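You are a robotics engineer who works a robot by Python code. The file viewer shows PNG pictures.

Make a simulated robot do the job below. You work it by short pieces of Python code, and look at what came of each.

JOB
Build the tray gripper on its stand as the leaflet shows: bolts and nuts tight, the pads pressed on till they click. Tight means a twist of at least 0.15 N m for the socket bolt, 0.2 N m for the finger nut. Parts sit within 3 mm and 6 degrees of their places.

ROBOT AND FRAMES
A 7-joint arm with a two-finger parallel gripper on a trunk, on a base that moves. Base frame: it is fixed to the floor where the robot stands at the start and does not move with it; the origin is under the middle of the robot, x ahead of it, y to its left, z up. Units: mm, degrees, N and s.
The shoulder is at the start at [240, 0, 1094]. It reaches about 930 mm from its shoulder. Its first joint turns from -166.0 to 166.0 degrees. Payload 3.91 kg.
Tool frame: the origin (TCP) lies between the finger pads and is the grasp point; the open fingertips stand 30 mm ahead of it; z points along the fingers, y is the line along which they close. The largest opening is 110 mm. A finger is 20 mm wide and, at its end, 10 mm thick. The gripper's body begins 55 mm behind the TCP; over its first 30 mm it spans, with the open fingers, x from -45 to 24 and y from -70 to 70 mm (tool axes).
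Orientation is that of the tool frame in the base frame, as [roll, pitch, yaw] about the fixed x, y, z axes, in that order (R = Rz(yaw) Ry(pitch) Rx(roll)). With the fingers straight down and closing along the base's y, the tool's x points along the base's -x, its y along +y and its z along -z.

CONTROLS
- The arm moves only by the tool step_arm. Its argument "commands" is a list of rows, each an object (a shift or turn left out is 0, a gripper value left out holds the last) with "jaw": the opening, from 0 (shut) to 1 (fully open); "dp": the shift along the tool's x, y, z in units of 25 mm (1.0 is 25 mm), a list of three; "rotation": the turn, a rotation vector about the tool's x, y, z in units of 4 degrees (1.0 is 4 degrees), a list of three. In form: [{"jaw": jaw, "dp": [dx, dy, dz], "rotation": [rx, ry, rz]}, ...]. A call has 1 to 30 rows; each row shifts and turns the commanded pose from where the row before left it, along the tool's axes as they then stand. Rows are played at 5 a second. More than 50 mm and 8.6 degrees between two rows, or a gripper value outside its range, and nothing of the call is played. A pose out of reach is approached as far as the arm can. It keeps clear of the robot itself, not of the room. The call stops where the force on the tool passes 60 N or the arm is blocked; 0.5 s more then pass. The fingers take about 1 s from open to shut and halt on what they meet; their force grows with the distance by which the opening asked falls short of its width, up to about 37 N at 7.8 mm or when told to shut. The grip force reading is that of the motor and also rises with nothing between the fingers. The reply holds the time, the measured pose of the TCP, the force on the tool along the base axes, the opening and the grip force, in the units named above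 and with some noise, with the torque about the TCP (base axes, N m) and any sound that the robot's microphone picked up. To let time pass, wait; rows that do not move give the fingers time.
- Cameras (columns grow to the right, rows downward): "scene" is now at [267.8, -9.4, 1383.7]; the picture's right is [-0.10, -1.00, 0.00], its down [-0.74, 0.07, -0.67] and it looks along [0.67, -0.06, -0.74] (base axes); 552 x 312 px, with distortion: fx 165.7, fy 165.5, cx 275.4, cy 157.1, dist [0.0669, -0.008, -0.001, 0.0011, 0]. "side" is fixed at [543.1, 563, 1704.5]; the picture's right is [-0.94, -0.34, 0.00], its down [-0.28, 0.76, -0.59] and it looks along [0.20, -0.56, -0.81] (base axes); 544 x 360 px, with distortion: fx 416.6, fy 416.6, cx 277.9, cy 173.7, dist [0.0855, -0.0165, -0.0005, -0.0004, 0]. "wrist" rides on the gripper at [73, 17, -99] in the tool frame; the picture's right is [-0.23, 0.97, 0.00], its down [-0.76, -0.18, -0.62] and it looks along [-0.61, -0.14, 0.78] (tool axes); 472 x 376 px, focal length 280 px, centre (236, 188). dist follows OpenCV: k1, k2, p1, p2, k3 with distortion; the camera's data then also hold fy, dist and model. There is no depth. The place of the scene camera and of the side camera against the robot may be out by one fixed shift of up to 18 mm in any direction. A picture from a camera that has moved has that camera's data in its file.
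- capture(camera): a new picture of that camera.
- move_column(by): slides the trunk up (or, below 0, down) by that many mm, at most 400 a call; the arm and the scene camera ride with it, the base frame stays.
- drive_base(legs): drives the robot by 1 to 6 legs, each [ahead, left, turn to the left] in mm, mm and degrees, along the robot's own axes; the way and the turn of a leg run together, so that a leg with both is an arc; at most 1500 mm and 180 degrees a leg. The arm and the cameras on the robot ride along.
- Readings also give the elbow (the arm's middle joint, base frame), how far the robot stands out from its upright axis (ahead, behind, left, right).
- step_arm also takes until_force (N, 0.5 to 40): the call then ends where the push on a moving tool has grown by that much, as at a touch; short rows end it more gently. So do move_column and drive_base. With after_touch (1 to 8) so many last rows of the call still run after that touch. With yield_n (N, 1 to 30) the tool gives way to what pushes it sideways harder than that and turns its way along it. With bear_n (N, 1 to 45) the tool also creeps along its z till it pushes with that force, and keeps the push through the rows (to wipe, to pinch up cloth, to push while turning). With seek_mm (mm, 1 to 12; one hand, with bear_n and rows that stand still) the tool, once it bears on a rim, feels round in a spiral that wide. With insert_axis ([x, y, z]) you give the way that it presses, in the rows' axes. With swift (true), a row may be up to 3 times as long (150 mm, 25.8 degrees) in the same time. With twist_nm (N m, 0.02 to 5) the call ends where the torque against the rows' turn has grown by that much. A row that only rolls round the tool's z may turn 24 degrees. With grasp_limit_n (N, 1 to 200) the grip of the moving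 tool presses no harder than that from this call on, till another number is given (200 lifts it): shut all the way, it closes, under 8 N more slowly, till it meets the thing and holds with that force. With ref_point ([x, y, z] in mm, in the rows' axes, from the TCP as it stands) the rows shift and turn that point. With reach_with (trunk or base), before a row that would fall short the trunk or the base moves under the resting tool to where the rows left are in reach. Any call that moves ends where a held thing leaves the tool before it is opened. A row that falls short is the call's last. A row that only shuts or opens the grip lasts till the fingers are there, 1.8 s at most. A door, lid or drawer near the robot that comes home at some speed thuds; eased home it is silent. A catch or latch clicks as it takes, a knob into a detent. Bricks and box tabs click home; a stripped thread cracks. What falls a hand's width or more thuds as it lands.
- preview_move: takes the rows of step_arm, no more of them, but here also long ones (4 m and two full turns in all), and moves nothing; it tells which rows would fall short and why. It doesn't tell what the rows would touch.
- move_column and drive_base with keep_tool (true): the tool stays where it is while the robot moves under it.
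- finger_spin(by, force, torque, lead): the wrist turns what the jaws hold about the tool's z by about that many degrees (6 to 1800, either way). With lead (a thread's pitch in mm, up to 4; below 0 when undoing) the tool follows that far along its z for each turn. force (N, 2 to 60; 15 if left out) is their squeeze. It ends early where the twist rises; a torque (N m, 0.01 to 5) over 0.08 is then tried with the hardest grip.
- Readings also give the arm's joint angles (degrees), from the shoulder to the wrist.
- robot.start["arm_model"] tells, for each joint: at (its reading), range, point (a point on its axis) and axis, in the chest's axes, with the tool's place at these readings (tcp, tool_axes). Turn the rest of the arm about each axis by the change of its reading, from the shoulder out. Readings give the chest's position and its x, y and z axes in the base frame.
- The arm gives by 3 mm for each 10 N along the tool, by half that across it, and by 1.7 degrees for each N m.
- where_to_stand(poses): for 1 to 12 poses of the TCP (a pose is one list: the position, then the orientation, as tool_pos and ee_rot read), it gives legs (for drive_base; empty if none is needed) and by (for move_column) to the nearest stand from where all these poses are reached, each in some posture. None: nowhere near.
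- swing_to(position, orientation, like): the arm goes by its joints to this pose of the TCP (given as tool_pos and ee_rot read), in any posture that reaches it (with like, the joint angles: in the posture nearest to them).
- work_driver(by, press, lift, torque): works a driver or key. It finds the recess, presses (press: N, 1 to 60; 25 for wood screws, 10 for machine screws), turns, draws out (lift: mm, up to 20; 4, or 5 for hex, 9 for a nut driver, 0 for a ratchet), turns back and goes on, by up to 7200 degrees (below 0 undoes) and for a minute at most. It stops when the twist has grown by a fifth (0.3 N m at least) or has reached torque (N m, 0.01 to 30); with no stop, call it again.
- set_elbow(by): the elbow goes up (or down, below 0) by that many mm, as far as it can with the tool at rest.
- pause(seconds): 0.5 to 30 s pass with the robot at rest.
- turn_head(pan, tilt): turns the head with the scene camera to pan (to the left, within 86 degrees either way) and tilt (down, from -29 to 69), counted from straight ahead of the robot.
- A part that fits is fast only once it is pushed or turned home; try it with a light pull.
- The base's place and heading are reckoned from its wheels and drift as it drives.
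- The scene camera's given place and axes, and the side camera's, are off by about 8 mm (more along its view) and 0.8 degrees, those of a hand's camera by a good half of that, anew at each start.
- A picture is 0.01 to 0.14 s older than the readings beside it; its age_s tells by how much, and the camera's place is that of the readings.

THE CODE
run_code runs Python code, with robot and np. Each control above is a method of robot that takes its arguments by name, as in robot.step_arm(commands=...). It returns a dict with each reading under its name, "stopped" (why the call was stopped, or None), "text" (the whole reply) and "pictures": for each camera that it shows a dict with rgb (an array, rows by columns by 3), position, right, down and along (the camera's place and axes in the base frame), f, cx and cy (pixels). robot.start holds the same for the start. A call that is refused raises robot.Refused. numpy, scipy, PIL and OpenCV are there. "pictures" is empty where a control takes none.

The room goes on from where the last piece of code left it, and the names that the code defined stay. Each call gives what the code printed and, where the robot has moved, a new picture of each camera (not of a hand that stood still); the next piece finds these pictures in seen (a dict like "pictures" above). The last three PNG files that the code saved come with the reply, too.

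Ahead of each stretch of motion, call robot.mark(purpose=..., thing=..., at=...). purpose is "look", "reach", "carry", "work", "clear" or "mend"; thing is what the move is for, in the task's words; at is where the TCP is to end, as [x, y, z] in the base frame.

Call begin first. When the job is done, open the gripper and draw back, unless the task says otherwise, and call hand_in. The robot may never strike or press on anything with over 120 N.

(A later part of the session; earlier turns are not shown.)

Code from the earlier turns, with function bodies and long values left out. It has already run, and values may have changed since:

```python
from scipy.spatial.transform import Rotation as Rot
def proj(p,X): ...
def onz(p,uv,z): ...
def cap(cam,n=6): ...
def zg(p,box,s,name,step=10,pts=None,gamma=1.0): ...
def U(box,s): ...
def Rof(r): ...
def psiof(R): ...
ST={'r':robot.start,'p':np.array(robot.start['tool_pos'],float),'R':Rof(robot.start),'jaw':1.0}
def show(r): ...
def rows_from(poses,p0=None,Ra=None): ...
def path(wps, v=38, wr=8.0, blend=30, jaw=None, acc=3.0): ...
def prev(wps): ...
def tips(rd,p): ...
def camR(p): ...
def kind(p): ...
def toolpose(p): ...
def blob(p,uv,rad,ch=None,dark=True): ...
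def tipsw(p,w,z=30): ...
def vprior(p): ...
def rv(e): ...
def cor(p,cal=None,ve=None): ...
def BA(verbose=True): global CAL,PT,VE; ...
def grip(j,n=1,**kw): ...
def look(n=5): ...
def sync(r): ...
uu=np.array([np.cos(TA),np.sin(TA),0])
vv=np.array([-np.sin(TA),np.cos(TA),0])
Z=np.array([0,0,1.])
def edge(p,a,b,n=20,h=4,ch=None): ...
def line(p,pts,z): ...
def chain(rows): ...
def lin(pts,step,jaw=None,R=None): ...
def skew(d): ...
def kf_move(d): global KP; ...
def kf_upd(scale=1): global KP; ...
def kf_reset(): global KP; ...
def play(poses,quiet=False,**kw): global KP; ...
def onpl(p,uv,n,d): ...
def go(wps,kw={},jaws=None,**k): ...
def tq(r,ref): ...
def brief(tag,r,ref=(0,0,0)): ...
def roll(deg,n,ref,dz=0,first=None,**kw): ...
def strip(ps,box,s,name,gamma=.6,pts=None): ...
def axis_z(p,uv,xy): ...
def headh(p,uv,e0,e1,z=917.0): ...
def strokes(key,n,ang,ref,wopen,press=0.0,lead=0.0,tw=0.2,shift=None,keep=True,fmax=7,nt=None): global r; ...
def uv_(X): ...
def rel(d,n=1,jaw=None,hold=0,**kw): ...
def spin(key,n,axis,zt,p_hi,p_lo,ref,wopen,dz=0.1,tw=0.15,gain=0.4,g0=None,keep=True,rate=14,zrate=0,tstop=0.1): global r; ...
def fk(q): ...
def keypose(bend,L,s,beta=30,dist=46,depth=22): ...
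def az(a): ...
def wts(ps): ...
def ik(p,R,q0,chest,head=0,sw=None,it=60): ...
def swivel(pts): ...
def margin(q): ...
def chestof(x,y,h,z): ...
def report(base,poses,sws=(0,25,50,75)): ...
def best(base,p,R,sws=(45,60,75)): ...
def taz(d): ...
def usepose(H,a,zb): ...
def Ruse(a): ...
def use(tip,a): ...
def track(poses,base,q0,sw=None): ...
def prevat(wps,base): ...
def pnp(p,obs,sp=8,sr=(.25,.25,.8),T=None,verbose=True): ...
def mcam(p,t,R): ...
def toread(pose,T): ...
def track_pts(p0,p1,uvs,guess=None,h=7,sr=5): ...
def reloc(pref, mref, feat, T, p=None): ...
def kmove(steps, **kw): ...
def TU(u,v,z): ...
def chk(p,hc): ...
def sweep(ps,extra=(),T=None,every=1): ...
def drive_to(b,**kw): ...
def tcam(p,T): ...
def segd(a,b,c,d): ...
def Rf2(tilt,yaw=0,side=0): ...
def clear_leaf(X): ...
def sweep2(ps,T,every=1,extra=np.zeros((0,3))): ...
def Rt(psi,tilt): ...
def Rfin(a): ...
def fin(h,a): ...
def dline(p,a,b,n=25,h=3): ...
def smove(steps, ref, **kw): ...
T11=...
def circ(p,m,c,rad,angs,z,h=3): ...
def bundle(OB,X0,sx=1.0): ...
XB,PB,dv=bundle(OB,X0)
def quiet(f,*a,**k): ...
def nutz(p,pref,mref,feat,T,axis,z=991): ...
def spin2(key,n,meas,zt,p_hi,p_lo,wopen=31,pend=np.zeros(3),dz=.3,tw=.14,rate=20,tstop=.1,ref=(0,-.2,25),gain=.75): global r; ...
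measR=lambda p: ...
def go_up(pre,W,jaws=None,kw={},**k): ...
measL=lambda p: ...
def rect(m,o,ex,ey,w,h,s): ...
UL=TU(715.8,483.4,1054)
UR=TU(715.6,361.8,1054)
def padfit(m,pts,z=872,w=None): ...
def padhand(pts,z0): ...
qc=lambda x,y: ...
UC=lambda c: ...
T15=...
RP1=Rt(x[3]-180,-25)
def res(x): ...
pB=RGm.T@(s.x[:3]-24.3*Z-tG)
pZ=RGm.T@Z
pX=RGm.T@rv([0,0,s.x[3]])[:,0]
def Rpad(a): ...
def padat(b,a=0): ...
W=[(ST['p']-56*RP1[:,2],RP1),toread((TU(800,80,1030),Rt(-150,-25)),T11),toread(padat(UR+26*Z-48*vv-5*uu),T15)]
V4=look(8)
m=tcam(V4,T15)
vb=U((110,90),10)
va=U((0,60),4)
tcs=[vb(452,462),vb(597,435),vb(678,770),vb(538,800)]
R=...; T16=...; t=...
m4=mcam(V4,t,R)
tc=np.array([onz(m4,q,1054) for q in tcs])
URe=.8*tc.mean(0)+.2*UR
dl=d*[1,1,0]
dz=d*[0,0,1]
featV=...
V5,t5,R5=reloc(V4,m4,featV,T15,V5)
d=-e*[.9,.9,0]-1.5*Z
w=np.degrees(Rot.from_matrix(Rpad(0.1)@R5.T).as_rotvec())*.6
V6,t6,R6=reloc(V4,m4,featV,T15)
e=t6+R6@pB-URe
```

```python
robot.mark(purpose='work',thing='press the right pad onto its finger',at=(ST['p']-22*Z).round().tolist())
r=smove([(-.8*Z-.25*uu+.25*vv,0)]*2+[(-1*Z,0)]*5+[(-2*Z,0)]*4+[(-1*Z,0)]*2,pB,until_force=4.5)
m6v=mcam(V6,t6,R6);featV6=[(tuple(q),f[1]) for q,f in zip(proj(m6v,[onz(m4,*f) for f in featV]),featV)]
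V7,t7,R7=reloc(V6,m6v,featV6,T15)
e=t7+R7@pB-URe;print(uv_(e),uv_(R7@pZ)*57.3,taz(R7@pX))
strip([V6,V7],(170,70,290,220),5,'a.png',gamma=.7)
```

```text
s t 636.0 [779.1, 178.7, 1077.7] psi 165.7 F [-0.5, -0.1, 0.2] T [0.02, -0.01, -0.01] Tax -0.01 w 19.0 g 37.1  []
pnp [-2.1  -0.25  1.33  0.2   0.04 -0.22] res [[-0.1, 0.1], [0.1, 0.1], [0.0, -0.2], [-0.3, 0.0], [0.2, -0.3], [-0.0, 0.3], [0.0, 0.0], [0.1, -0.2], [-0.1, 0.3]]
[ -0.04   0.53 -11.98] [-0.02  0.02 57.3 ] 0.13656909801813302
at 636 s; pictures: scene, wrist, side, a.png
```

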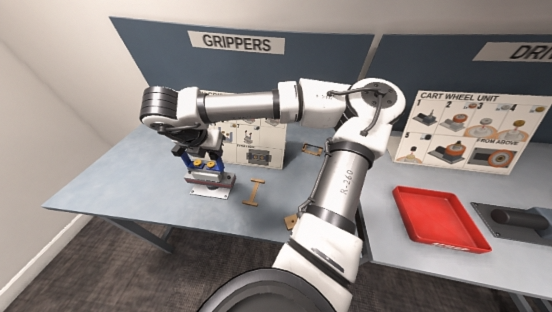

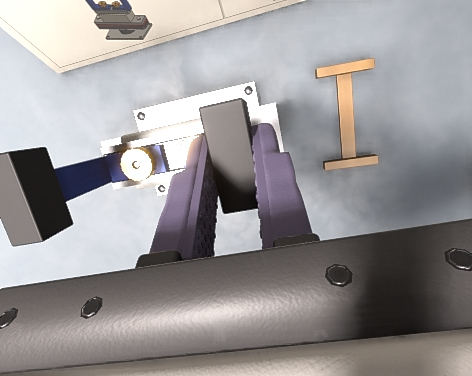

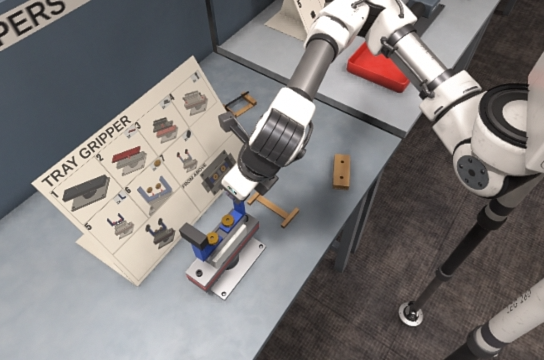

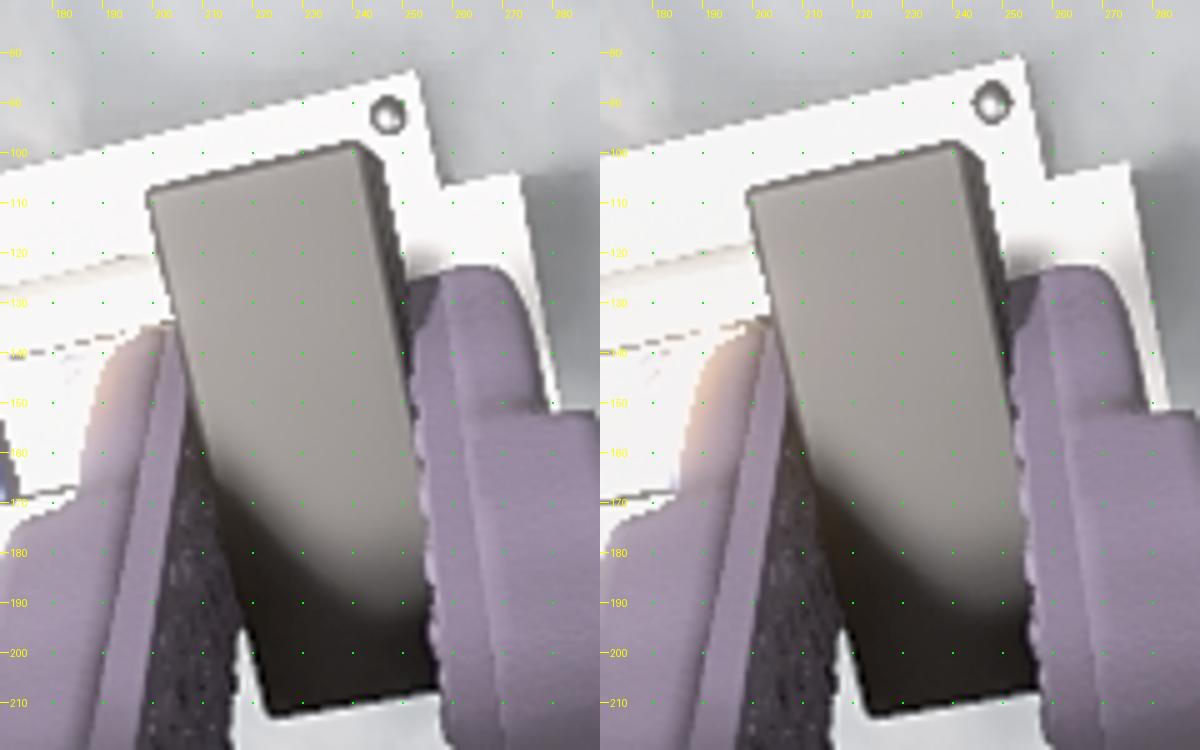

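```python
r=smove([(-1*Z,0)]*4+[(-1*Z+.1*uu,0)]*11+[(0*Z,0)]*2,pB,until_force=27)
V8,t8,R8=reloc(V6,m6v,featV6,T15)
e=t8+R8@pB-URe;print(uv_(e),uv_(R8@pZ)*57.3,taz(R8@pX))
strip([V7,V8],(170,70,290,220),5,'a.png',gamma=.7)
```

```text
s t 639.6 [778.1, 179.5, 1074.0] psi 165.6 F [-3.4, -3.3, 20.7] T [-0.09, 0.08, -0.04] Tax -0.00 w 19.0 g 37.4  ['mean force: [-3.8, -4.12, 20.29]', 'heard: snap']
pnp [-1.42 -0.39  0.41  0.19 -0.01 -0.19] res [[-0.0, 0.2], [0.0, -0.1], [0.1, -0.4], [-0.3, 0.0], [0.2, -0.2], [-0.1, 0.4], [0.0, 0.1], [0.1, -0.1], [-0.1, 0.2]]
[ -0.15   0.47 -17.53] [-0.35  0.14 57.3 ] 0.0017591899685045714
at 640 s; pictures: scene, wrist, side, a.png
```

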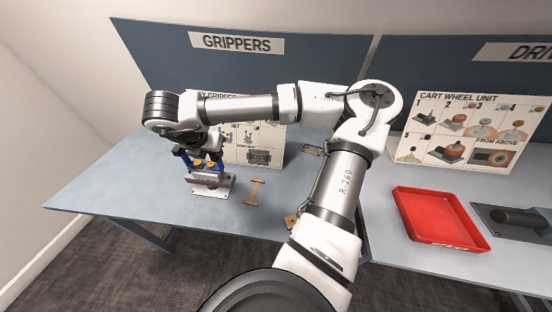

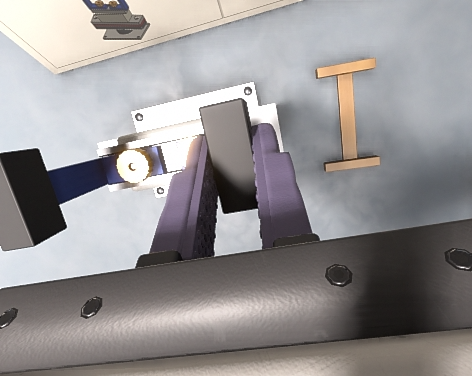

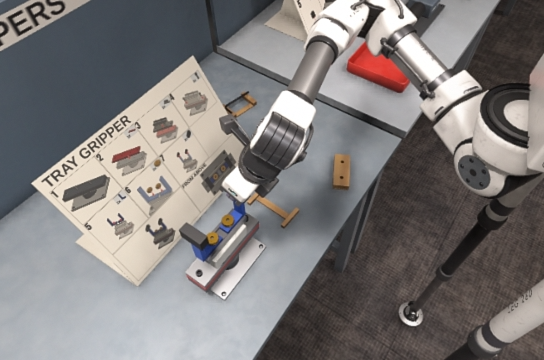

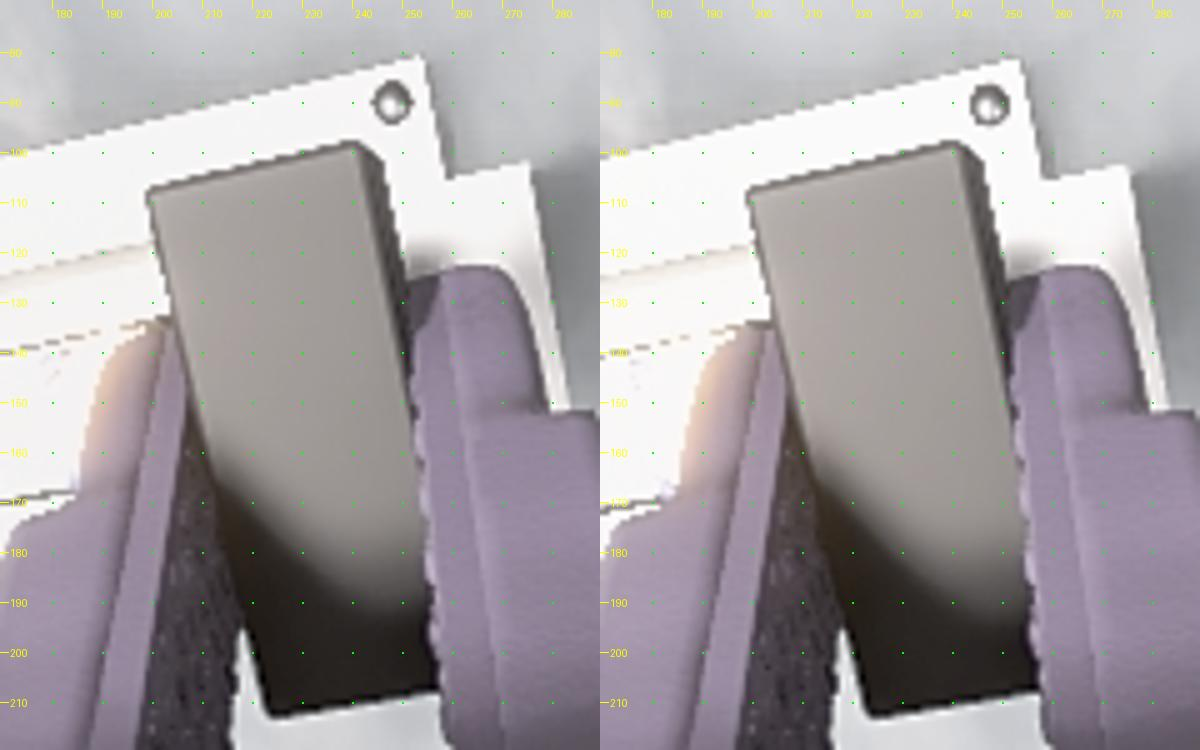

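```python
robot.mark(purpose='work',thing='check the right pad with a light pull',at=(ST['p']+1*Z).round().tolist())
r=smove([(2.3*Z-.3*uu-.08*vv,0)]*4+[(1*Z,0)]*2+[(0*Z,0)]*3,pB)
fz=r['mean force'][2] if 'mean force' in r else r['contact_force'][2]
up=0
if 'heard' not in r['text'] and fz>-4.8:
    up=min(2.5,(fz+5.7)*.35)
    r=smove([(up/2*Z,0)]*2+[(0*Z,0)]*6,pB)
V9,t9,R9=reloc(V6,m6v,featV6,T15)
e=t9+R9@pB-URe;print(up,uv_(e),uv_(R9@pZ)*57.3,taz(R9@pX))
strip([V8,V9],(170,70,290,220),5,'a.png',gamma=.7)
```

```text
s t 641.5 [778.2, 179.5, 1074.0] psi 165.6 F [-1.8, -1.5, -3.6] T [0.05, -0.12, -0.08] Tax -0.06 w 19.0 g 37.1  ['mean force: [-1.49, -2.75, -3.25]']
s t 643.2 [777.1, 179.4, 1077.4] psi 165.7 F [0.1, -0.2, -0.3] T [-0.01, -0.02, -0.01] Tax -0.01 w 19.0 g 37.3  ['mean force: [-0.64, -1.24, -1.21]', 'heard: pop']
pnp [-1.12 -0.68  0.49  0.17  0.04 -0.16] res [[-0.0, 0.2], [-0.0, 0.0], [-0.1, -0.3], [-0.3, 0.0], [0.3, -0.3], [-0.0, 0.4], [0.0, -0.0], [0.2, -0.2], [-0.1, 0.5]]
0.8575 [ -0.32   0.73 -14.28] [-0.04  0.08 57.3 ] 0.1260350535502062
at 643 s; pictures: scene, wrist, side, a.png
```

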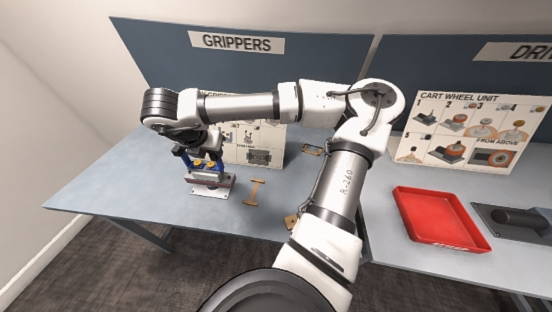

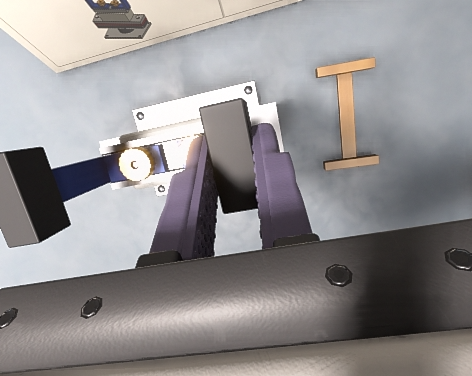

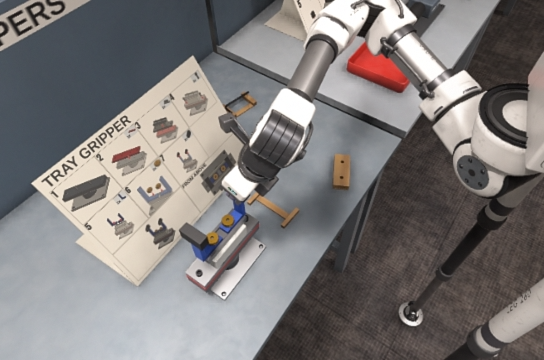

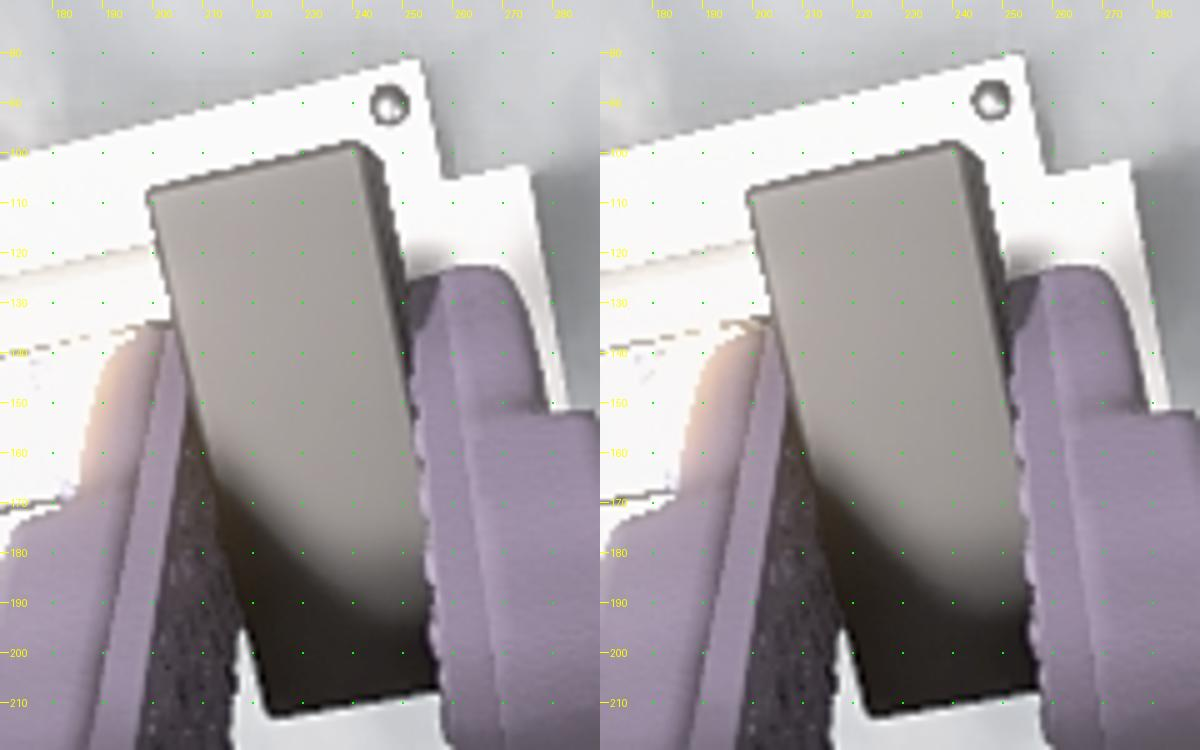

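```python
robot.mark(purpose='mend',thing='right pad, freed by the pull: lift it clear',at=(ST['p']+19*Z).round().tolist())
r=smove([(2*Z,0)]+[(3.4*Z,0)]*5,pB)
Va,t9,R9=reloc(V6,m6v,featV6,T15);e=uv_(t9+R9@pB-URe);print(e)
robot.mark(purpose='work',thing='press the right pad home again',at=(ST['p']-22*Z).round().tolist())
c=(-.1-e[0])*uu+(.45-e[1])*vv;h=e[2]
r=smove([(-(h-1.5)/2*Z+.4*c,0)]*2+[(-1*Z,0)]*4+[(-2*Z,0)]*4+[(-1*Z,0)]*2,pB,until_force=5)
Vb,t9,R9=reloc(V6,m6v,featV6,T15);dep=uv_(t9+R9@pB-URe);print(dep)
if dep[2]<-8:
    n0=max(2,int(round(17.5+dep[2])))
    r=smove([(-1*Z,0)]*n0+[(-1*Z+.06*uu-.04*vv,0)]*12+[(0*Z,0)]*2,pB,until_force=32)
    Vc,t9,R9=reloc(V6,m6v,featV6,T15);print(uv_(t9+R9@pB-URe),uv_(R9@pZ)*57.3)
    strip([V8,Vc],(170,70,290,220),5,'a.png',gamma=.7)
```

```text
s t 644.7 [777.8, 178.2, 1095.1] psi 165.7 F [1.0, -0.3, 0.5] T [0.02, 0.07, -0.02] Tax -0.02 w 19.0 g 37.1  []
pnp [-1.85 -0.19  1.58  0.19 -0.01 -0.16] res [[-0.1, 0.1], [0.1, 0.2], [-0.2, -0.1], [-0.1, -0.2], [0.1, -0.0], [0.1, 0.1], [0.1, -0.0], [0.1, 0.1], [-0.0, 0.0]]
[-0.69  0.59  4.83]
s t 647.4 [777.1, 178.2, 1077.8] psi 165.7 F [0.7, -0.7, -0.3] T [-0.04, -0.01, 0.0] Tax 0.01 w 19.0 g 37.0  []
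pnp [-1.19  0.16  0.65  0.15 -0.04 -0.16] res [[-0.2, 0.1], [-0.1, 0.0], [0.1, -0.2], [-0.1, -0.1], [0.1, -0.2], [0.1, 0.4], [0.0, 0.1], [0.1, -0.2], [-0.2, 0.3]]
[ -0.72   0.77 -12.91]
s t 651.4 [777.6, 178.3, 1073.1] psi 165.6 F [1.2, -1.7, 29.9] T [-0.12, 0.13, 0.02] Tax 0.03 w 19.0 g 36.8  ['mean force: [1.36, -2.13, 30.39]', 'heard: snap']
pnp [-1.11 -0.14  1.41  0.12  0.01 -0.23] res [[-0.3, 0.0], [0.1, -0.0], [0.1, -0.2], [-0.1, 0.1], [0.3, -0.2], [-0.1, 0.4], [0.1, 0.1], [0.0, -0.1], [-0.2, 0.2]]
[ -0.14   0.23 -17.35] [-0.46 -0.   57.3 ]
at 651 s; pictures: scene, wrist, side, a.png
```

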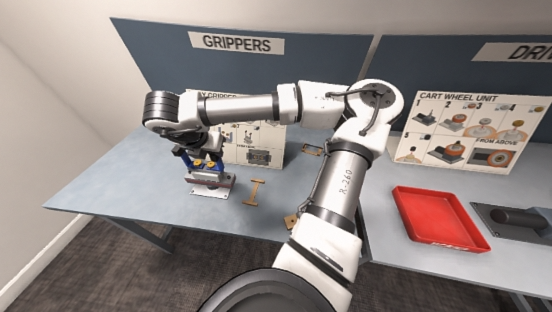

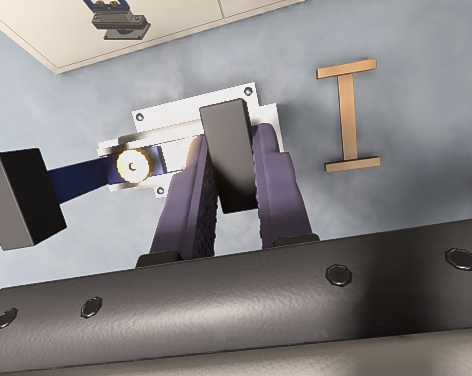

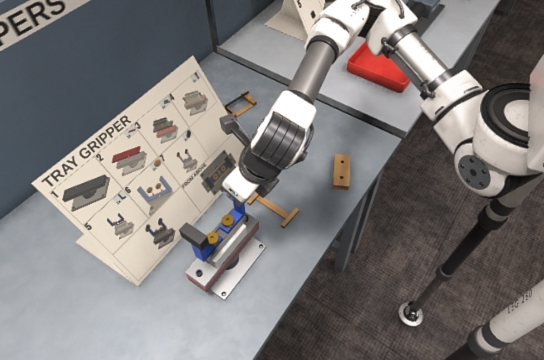

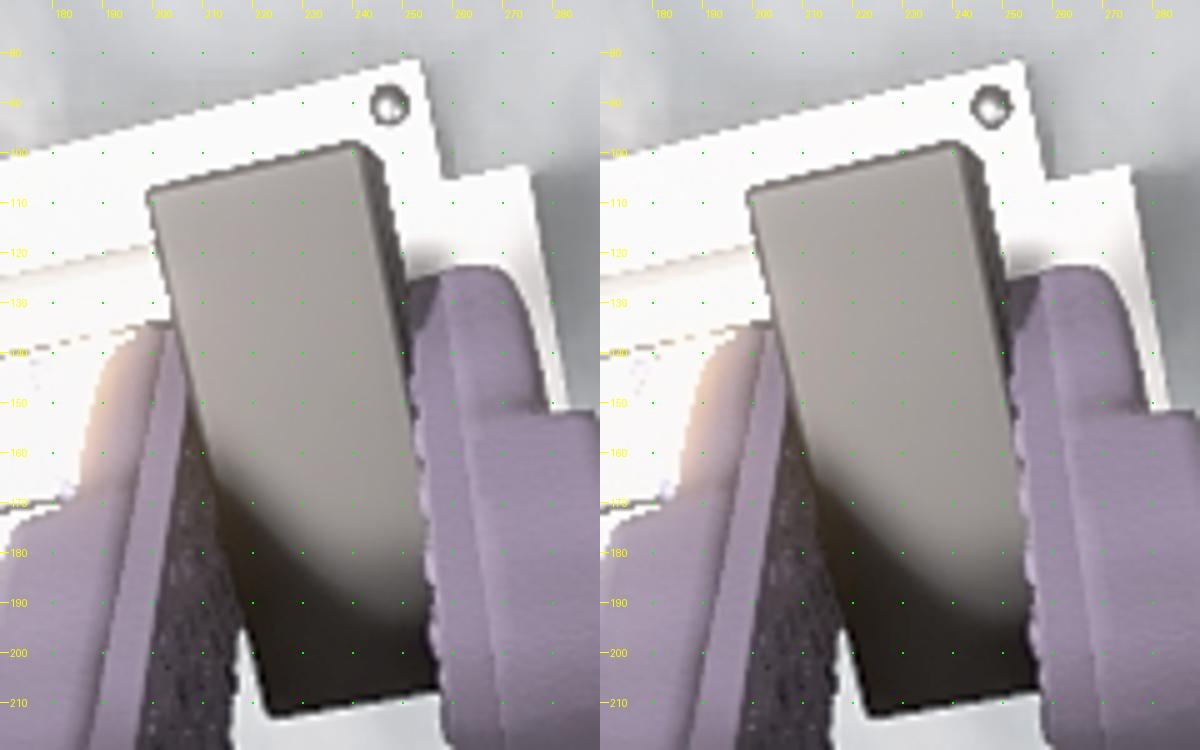

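```python
robot.mark(purpose='work',thing='check the right pad with a light pull',at=(ST['p']+1*Z).round().tolist())
r=smove([(3*Z-.15*uu,0)]*4+[(1.2*Z,0)]*2+[(0*Z,0)]*2,pB)
fz=r['mean force'][2]
if 'heard' not in r['text'] and fz>-4.6:
    up=min(3,(fz+5.4)*.38)
    r=smove([(up/2*Z,0)]*2+[(0*Z,0)]*6,pB)
Vd,t9,R9=reloc(V6,m6v,featV6,T15)
e=t9+R9@pB-URe;print(up,uv_(e),uv_(R9@pZ)*57.3,taz(R9@pX))
```

```text
s t 653.1 [777.7, 178.3, 1073.1] psi 165.7 F [0.6, 0.0, -6.1] T [-0.04, -0.17, 0.06] Tax 0.06 w 19.0 g 36.9  ['mean force: [1.05, -0.18, -6.57]']
pnp [-2.12  0.16  1.18  0.2   0.08 -0.21] res [[-0.1, -0.0], [-0.0, 0.1], [0.0, -0.2], [-0.2, 0.1], [0.2, -0.3], [-0.0, 0.4], [0.1, 0.0], [0.0, -0.1], [-0.1, 0.4]]
0.8575 [ -0.13   0.31 -17.43] [-0.26  0.04 57.3 ] 0.11976457487557743
at 653 s; pictures: scene, wrist, side
```

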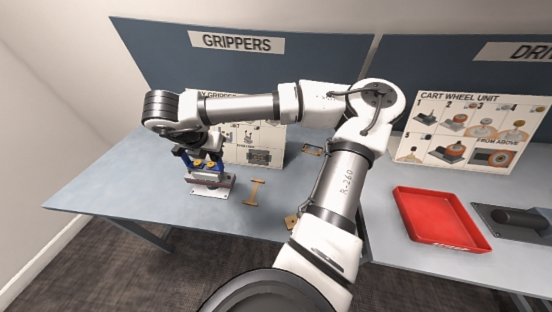

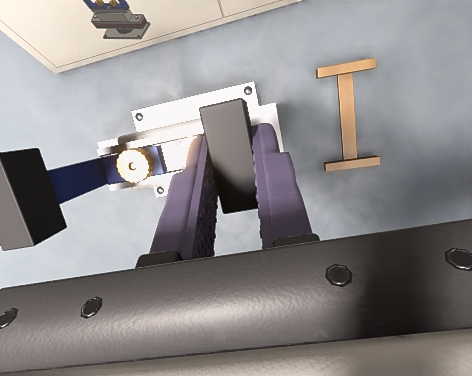

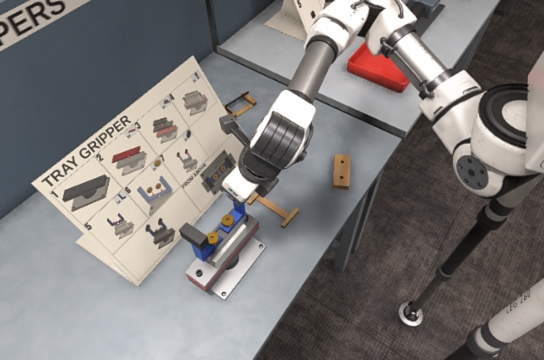

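```python
r=robot.pause(seconds=1.0);sync(r);brief('hold',r,pB)
if 'heard' not in r['text'] and r['contact_force'][2]<-3:
    robot.mark(purpose='clear',thing='right pad',at=(ST['p']+80*Z).round().tolist())
    r=smove([(-1.4*Z+.08*uu,0)]*2,pB)
    Ve=look(6)
    r=grip(44/110);kf_reset();Vf=look(6)
    strip([Ve,Vf],(170,70,290,220),5,'a.png',gamma=.7)
```

```text
hold t 654.1 [777.6, 178.6, 1075.6] psi 165.8 F [0.1, -0.8, -0.7] T [0.02, -0.03, 0.01] Tax 0.02 w 19.0 g 37.3  ['mean force: [0.9, -0.15, -4.81]', 'heard: pop']
at 654 s; pictures: scene, wrist, side
```

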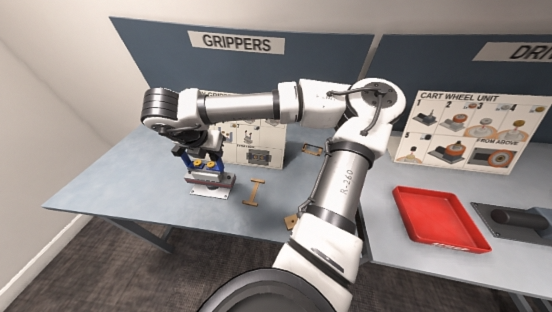

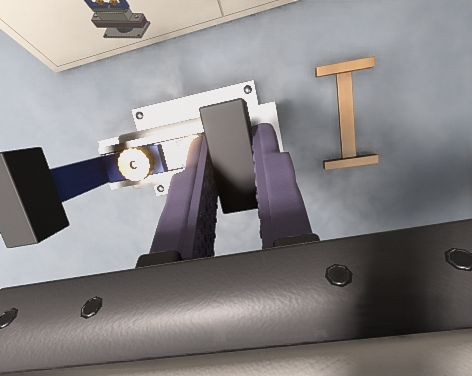

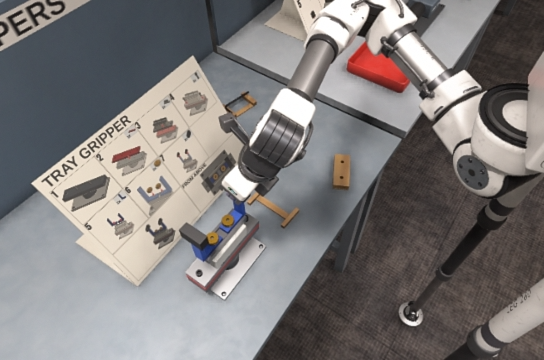

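```python
pC=pB+12*pZ
def mom(r):
    F=np.array(r.get('mean force',r['contact_force']));return np.array(r['ft_torque'])-np.cross(Rof(r)@pC/1000,F),F
robot.mark(purpose='mend',thing='right pad, freed by the pull: lift it clear',at=(ST['p']+19*Z).round().tolist())
r=smove([(2*Z,0)]+[(3.3*Z,0)]*5,pB)
Va,t9,R9=reloc(V6,m6v,featV6,T15);e=uv_(t9+R9@pB-URe);print(e,uv_(R9@pZ)*57.3,taz(R9@pX))
robot.mark(purpose='work',thing='press the right pad home again',at=(ST['p']-22*Z).round().tolist())
c=(-.1-e[0])*uu+(.35-e[1])*vv;h=e[2]
r=smove([(-(h-1.5)/2*Z+.45*c,0)]*2+[(-1*Z,0)]*4+[(-2*Z,0)]*4+[(-1*Z,0)]*2,pB,until_force=5)
Vb,t9,R9=reloc(V6,m6v,featV6,T15);dep=uv_(t9+R9@pB-URe);print(dep,uv_(R9@pZ)*57.3)
if dep[2]<-8:
    n0=max(2,int(round(17.5+dep[2])))
    r=smove([(-1*Z,0)]*n0+[(-1*Z+.06*uu-.04*vv,0)]*9+[(0*Z,0)]*2,pB,until_force=30);print(mom(r))
    Vc,t9,R9=reloc(V6,m6v,featV6,T15);print(uv_(t9+R9@pB-URe),uv_(R9@pZ)*57.3)
    if 'snap' in r['text'] and not r['stopped']:
        un=(r['mean force'][2]-1.5)/2.5
        r=smove([(un/3*(Z-.05*uu),0)]*3+[(0*Z,0)]*2,pC);print(mom(r))
```

```text
s t 655.8 [777.6, 179.1, 1092.4] psi 165.8 F [0.3, 1.2, -0.2] T [0.0, 0.0, -0.02] Tax -0.03 w 19.0 g 36.6  []
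pnp [-1.05 -2.11  0.83  0.23  0.05 -0.16] res [[-0.1, 0.1], [-0.1, -0.0], [-0.1, -0.0], [-0.3, -0.0], [0.1, 0.1], [0.2, 0.1], [0.1, -0.1], [0.1, -0.0], [0.1, -0.0]]
[ 0.53 -0.34  2.57] [ 0.22  0.06 57.3 ] 0.12774522909601527
s t 658.0 [778.8, 178.7, 1090.4] psi 165.7 F [0.8, -1.6, -0.4] T [-0.01, 0.02, 0.0] Tax 0.01 w 19.0 g 37.0 stopped in row 9: the force on the tool changed by as much as was asked; the commanded pose now lies on the row's line, as far along as the tool got []
pnp [-1.71 -0.64  0.54  0.27 -0.06 -0.21] res [[-0.0, -0.0], [0.1, 0.1], [-0.2, -0.2], [-0.4, 0.1], [0.1, -0.1], [0.0, 0.3], [0.1, 0.1], [0.0, -0.1], [0.1, 0.1]]
[-0.55  0.5  -1.39] [ 0.01  0.21 57.3 ]
at 658 s; pictures: scene, wrist, side
```

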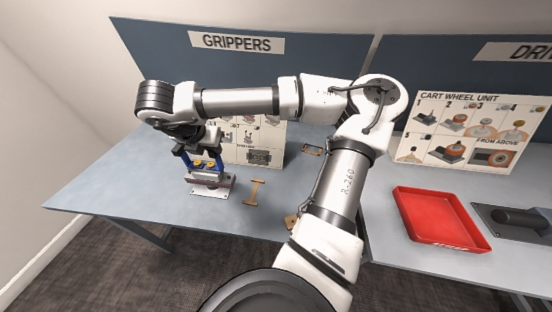

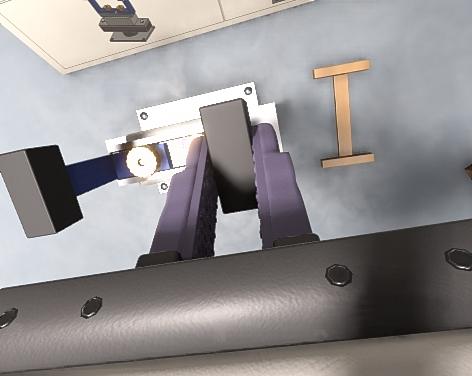

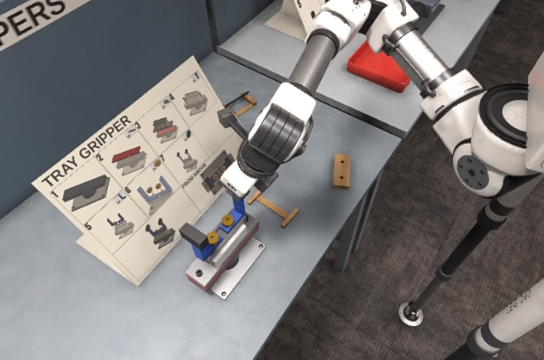

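```python
r=smove([(.4*uu-.3*vv,0)]+[(-1*Z,0)]*4+[(-2*Z,0)]*3+[(-1*Z,0)]*1,pB,until_force=5)
Vb,t9,R9=reloc(V6,m6v,featV6,T15);dep=uv_(t9+R9@pB-URe);print(dep,uv_(R9@pZ)*57.3)
if dep[2]<-8:
    n0=max(2,int(round(17.5+dep[2])))
    r=smove([(-1*Z,0)]*n0+[(-1*Z+.06*uu-.04*vv,0)]*9+[(0*Z,0)]*2,pB,until_force=30);print(mom(r))
    Vc,t9,R9=reloc(V6,m6v,featV6,T15);print(uv_(t9+R9@pB-URe),uv_(R9@pZ)*57.3)
    if 'snap' in r['text'] and not r['stopped']:
        un=(r['mean force'][2]-1.5)/2.5
        r=smove([(un/3*(Z-.05*uu),0)]*3+[(0*Z,0)]*2,pC);print(mom(r))
```

```text
s t 660.0 [779.0, 178.9, 1078.3] psi 165.7 F [-1.7, -2.1, 0.1] T [-0.1, 0.03, 0.02] Tax 0.04 w 19.0 g 36.7  []
pnp [-1.9  -0.23 -0.04  0.21 -0.06 -0.24] res [[-0.2, 0.2], [-0.1, -0.1], [0.0, -0.4], [-0.2, -0.1], [0.3, -0.0], [0.0, 0.3], [0.1, 0.1], [0.1, -0.1], [-0.2, 0.4]]
[  0.13   0.66 -13.48] [-0.01  0.36 57.3 ]
s t 663.1 [778.1, 178.6, 1072.2] psi 165.6 F [0.9, -5.0, 18.4] T [-0.07, 0.0, -0.01] Tax 0.04 w 19.0 g 37.4  ['mean force: [1.57, -4.44, 19.18]', 'heard: snap']
(array([0.07, 0.22, 0.03]), array([ 1.57, -4.44, 19.18]))
pnp [-1.54  0.07  1.2   0.23  0.03 -0.16] res [[-0.1, 0.2], [0.1, -0.1], [0.0, -0.3], [-0.2, 0.0], [0.2, -0.2], [-0.0, 0.4], [0.1, 0.0], [0.0, -0.1], [-0.1, 0.3]]
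[ -0.1    0.3  -17.44] [-0.41  0.09 57.3 ]
s t 664.2 [778.2, 178.6, 1072.2] psi 165.6 F [-1.2, -4.0, 1.3] T [0.0, -0.12, 0.01] Tax 0.05 w 19.0 g 36.3  ['mean force: [-0.86, -3.82, 2.29]']
(array([ 0.09, -0.12,  0.05]), array([-0.86, -3.82,  2.29]))
at 664 s; pictures: scene, wrist, side
```

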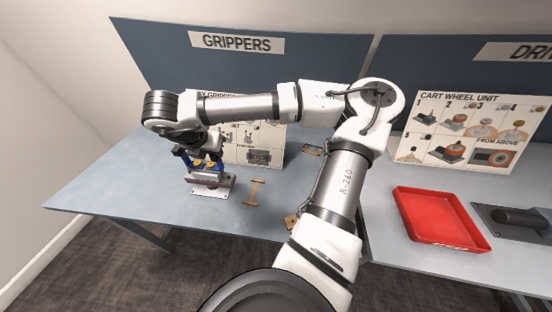

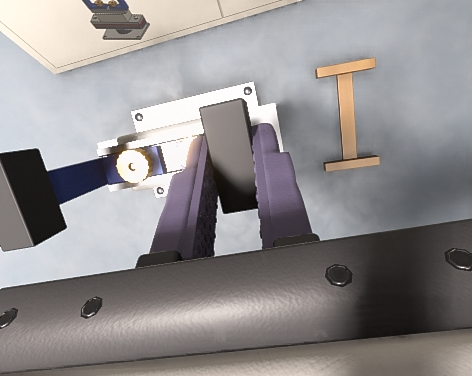

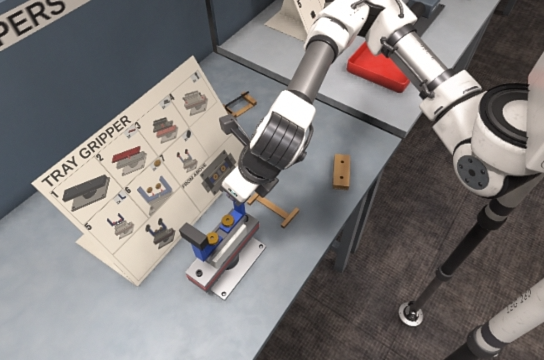

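```python
robot.mark(purpose='work',thing='check the right pad with a light, straight pull',at=(ST['p']+1*Z).round().tolist())
r=smove([(np.array([-.12,-.7,.9]),np.array([.15,-.42,.08]))]+[(0*Z,0)]*2,pC);M,F=mom(r);print(M,F)
if 'heard' not in r['text']:
    df=-4.2-F[2];Mp=M+np.array([0,.02*df,0]);print('pred',Mp)
    r=smove([(np.array([F[0]*.12,F[1]*.12,-df/2.7]),Mp*1.5)]+[(0*Z,0)]*3,pC);M,F=mom(r);print(M,F)
```

```text
s t 664.9 [778.2, 178.5, 1072.2] psi 165.5 F [-1.5, 0.2, -1.2] T [-0.08, -0.02, -0.03] Tax -0.03 w 19.0 g 37.1  ['mean force: [0.32, -0.26, -0.77]']
[-0.08 -0.02 -0.03] [ 0.32 -0.26 -0.77]
pred [-0.08 -0.09 -0.03]
s t 665.8 [778.2, 178.5, 1072.2] psi 165.4 F [-1.5, 0.7, -4.4] T [-0.38, -0.11, -0.06] Tax -0.06 w 19.0 g 37.5  ['mean force: [-0.72, 0.72, -3.39]']
[-0.4  -0.16 -0.07] [-0.72  0.72 -3.39]
at 666 s; pictures: scene, wrist, side
```

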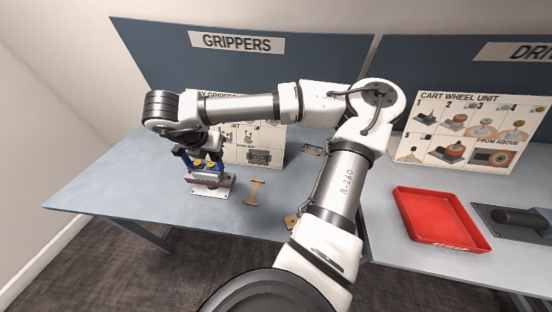

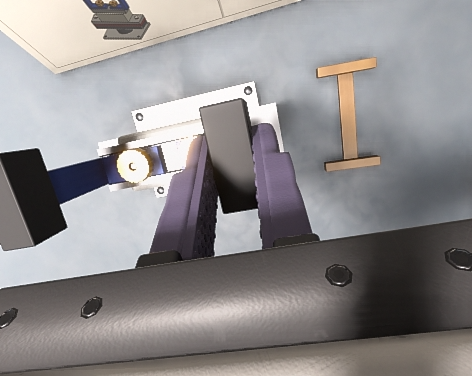

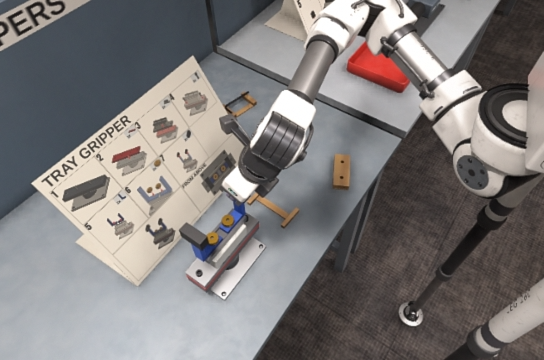

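```python
robot.mark(purpose='clear',thing='right pad',at=(ST['p']+80*Z).round().tolist())
r=smove([(np.array([0,0,-2.2]),np.array([0,.1,0]))]+[(0*Z,0)]*1,pC);print(mom(r))
if 'heard' not in r['text']:
    Ve=look(6)
    r=grip(44/110);kf_reset();Vf=look(8)
    _,t9,R9=reloc(V6,m6v,featV6,T15,Vf);print(uv_(t9+R9@pB-URe))
    strip([Vc,Ve,Vf],(170,70,290,220),4,'a.png',gamma=.7)
```

```text
s t 666.3 [778.2, 178.5, 1072.2] psi 165.4 F [-1.7, 0.5, 1.3] T [-0.12, 0.06, 0.04] Tax 0.04 w 19.0 g 36.6  []
(array([-0.13,  0.03,  0.04]), array([-1.7,  0.5,  1.3]))
t 667.1 pos [779.0, 178.6, 1071.5] rot [-179.7, -25.2, -14.5] psi 165.5 F [-0.6, 0.2, 0.6] T [-0.01, 0.0, -0.01] w 44.3 g 0.1 stopped None
  j [40.6, 106.8, -81.4, 128.1, -96.1, 92.0, 103.9] elbow [655.4, -159.8, 1271.2] chest [268.5, 30.2, 1160.8]
  > mean force: [-1.79, 0.05, -0.09]
  > joints allow a turn about the tool's z of: [70.0, -270.0]
pnp [-1.21 -0.78  0.81  0.2   0.   -0.2 ] res [[-0.2, 0.2], [-0.1, 0.0], [0.3, -0.2], [-0.2, -0.0], [0.3, -0.4], [-0.0, 0.4], [0.0, -0.1], [0.2, -0.1], [-0.4, 0.5]]
[  1.26   0.62 -18.22]
at 667 s; pictures: scene, wrist, side, a.png
```

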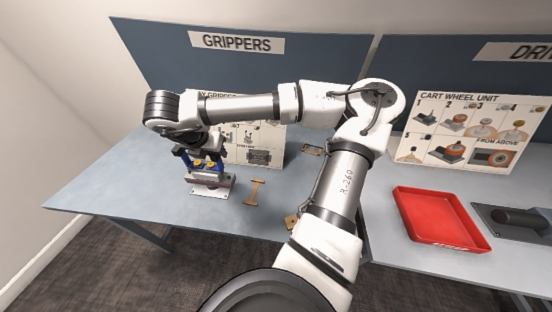

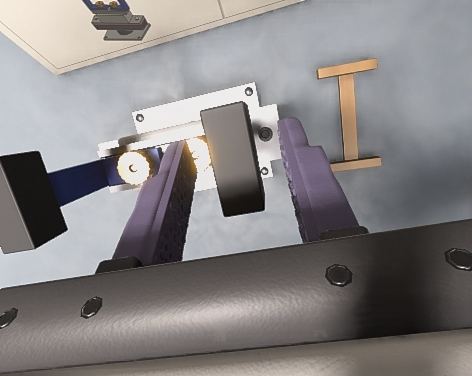

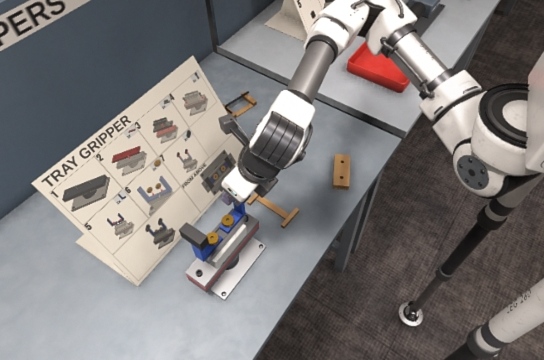

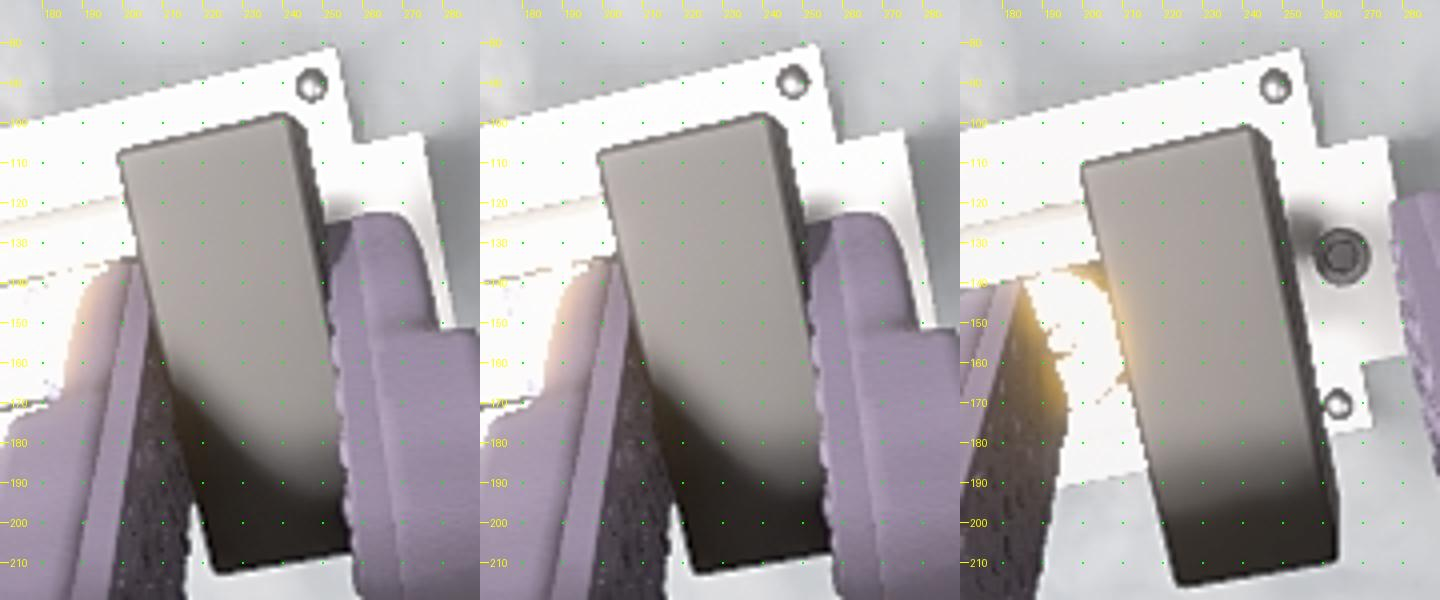

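```python
end=ST['p']-60*ST['R'][:,2]+45*Z-35*uu
robot.mark(purpose='clear',thing='finished tray gripper',at=end.round().tolist())
r=go([(ST['p']-50*ST['R'][:,2],ST['R']),(end,ST['R'])],v=20,blend=12,jaws=[(.6,70/110)])
print([l for l in r['text'].split('\n') if 'heard' in l])
Z1=look(8);m=tcam(Z1,T16)
PT_=lambda c,dz:[c+dz*Z+a*uu+b*vv for a,b in ((25,10),(25,-10),(-25,-10),(-25,10))]
zg(Z1,(40,0,340,170),4,'a.png',step=10,gamma=.9,pts=proj(m,PT_(UL,6)+PT_(UR,6)))
ZS=cap('side',8);zg(ZS,(130,60,400,330),4,'b.png',step=40,gamma=.8)
ZC=cap('scene',8);zg(ZC,(150,120,350,240),6,'c.png',step=40,gamma=.8)
```

```text
t 669.2 pos [717.9, 191.3, 1171.3] rot [-179.7, -25.2, -14.5] psi 165.5 F [0.2, -0.1, 0.0] T [-0.05, 0.0, 0.02] w 70.0 g 0.2 stopped None
  j [40.4, 114.6, -65.4, 128.8, -80.0, 99.8, 107.2] elbow [636.1, -149.3, 1321.6] chest [268.6, 30.2, 1160.8]
  > joints allow a turn about the tool's z of: [60.0, -280.0]
  pose [ 718.1   191.39 1170.9 ] err [-2.64 -1.82 -0.73] [-0.   -0.07  0.02] vs chain [-2.64 -1.82 -0.73] [-0.   -0.07  0.02]
[]
at 669 s; pictures: scene, wrist, side, a.png, b.png, c.png
```

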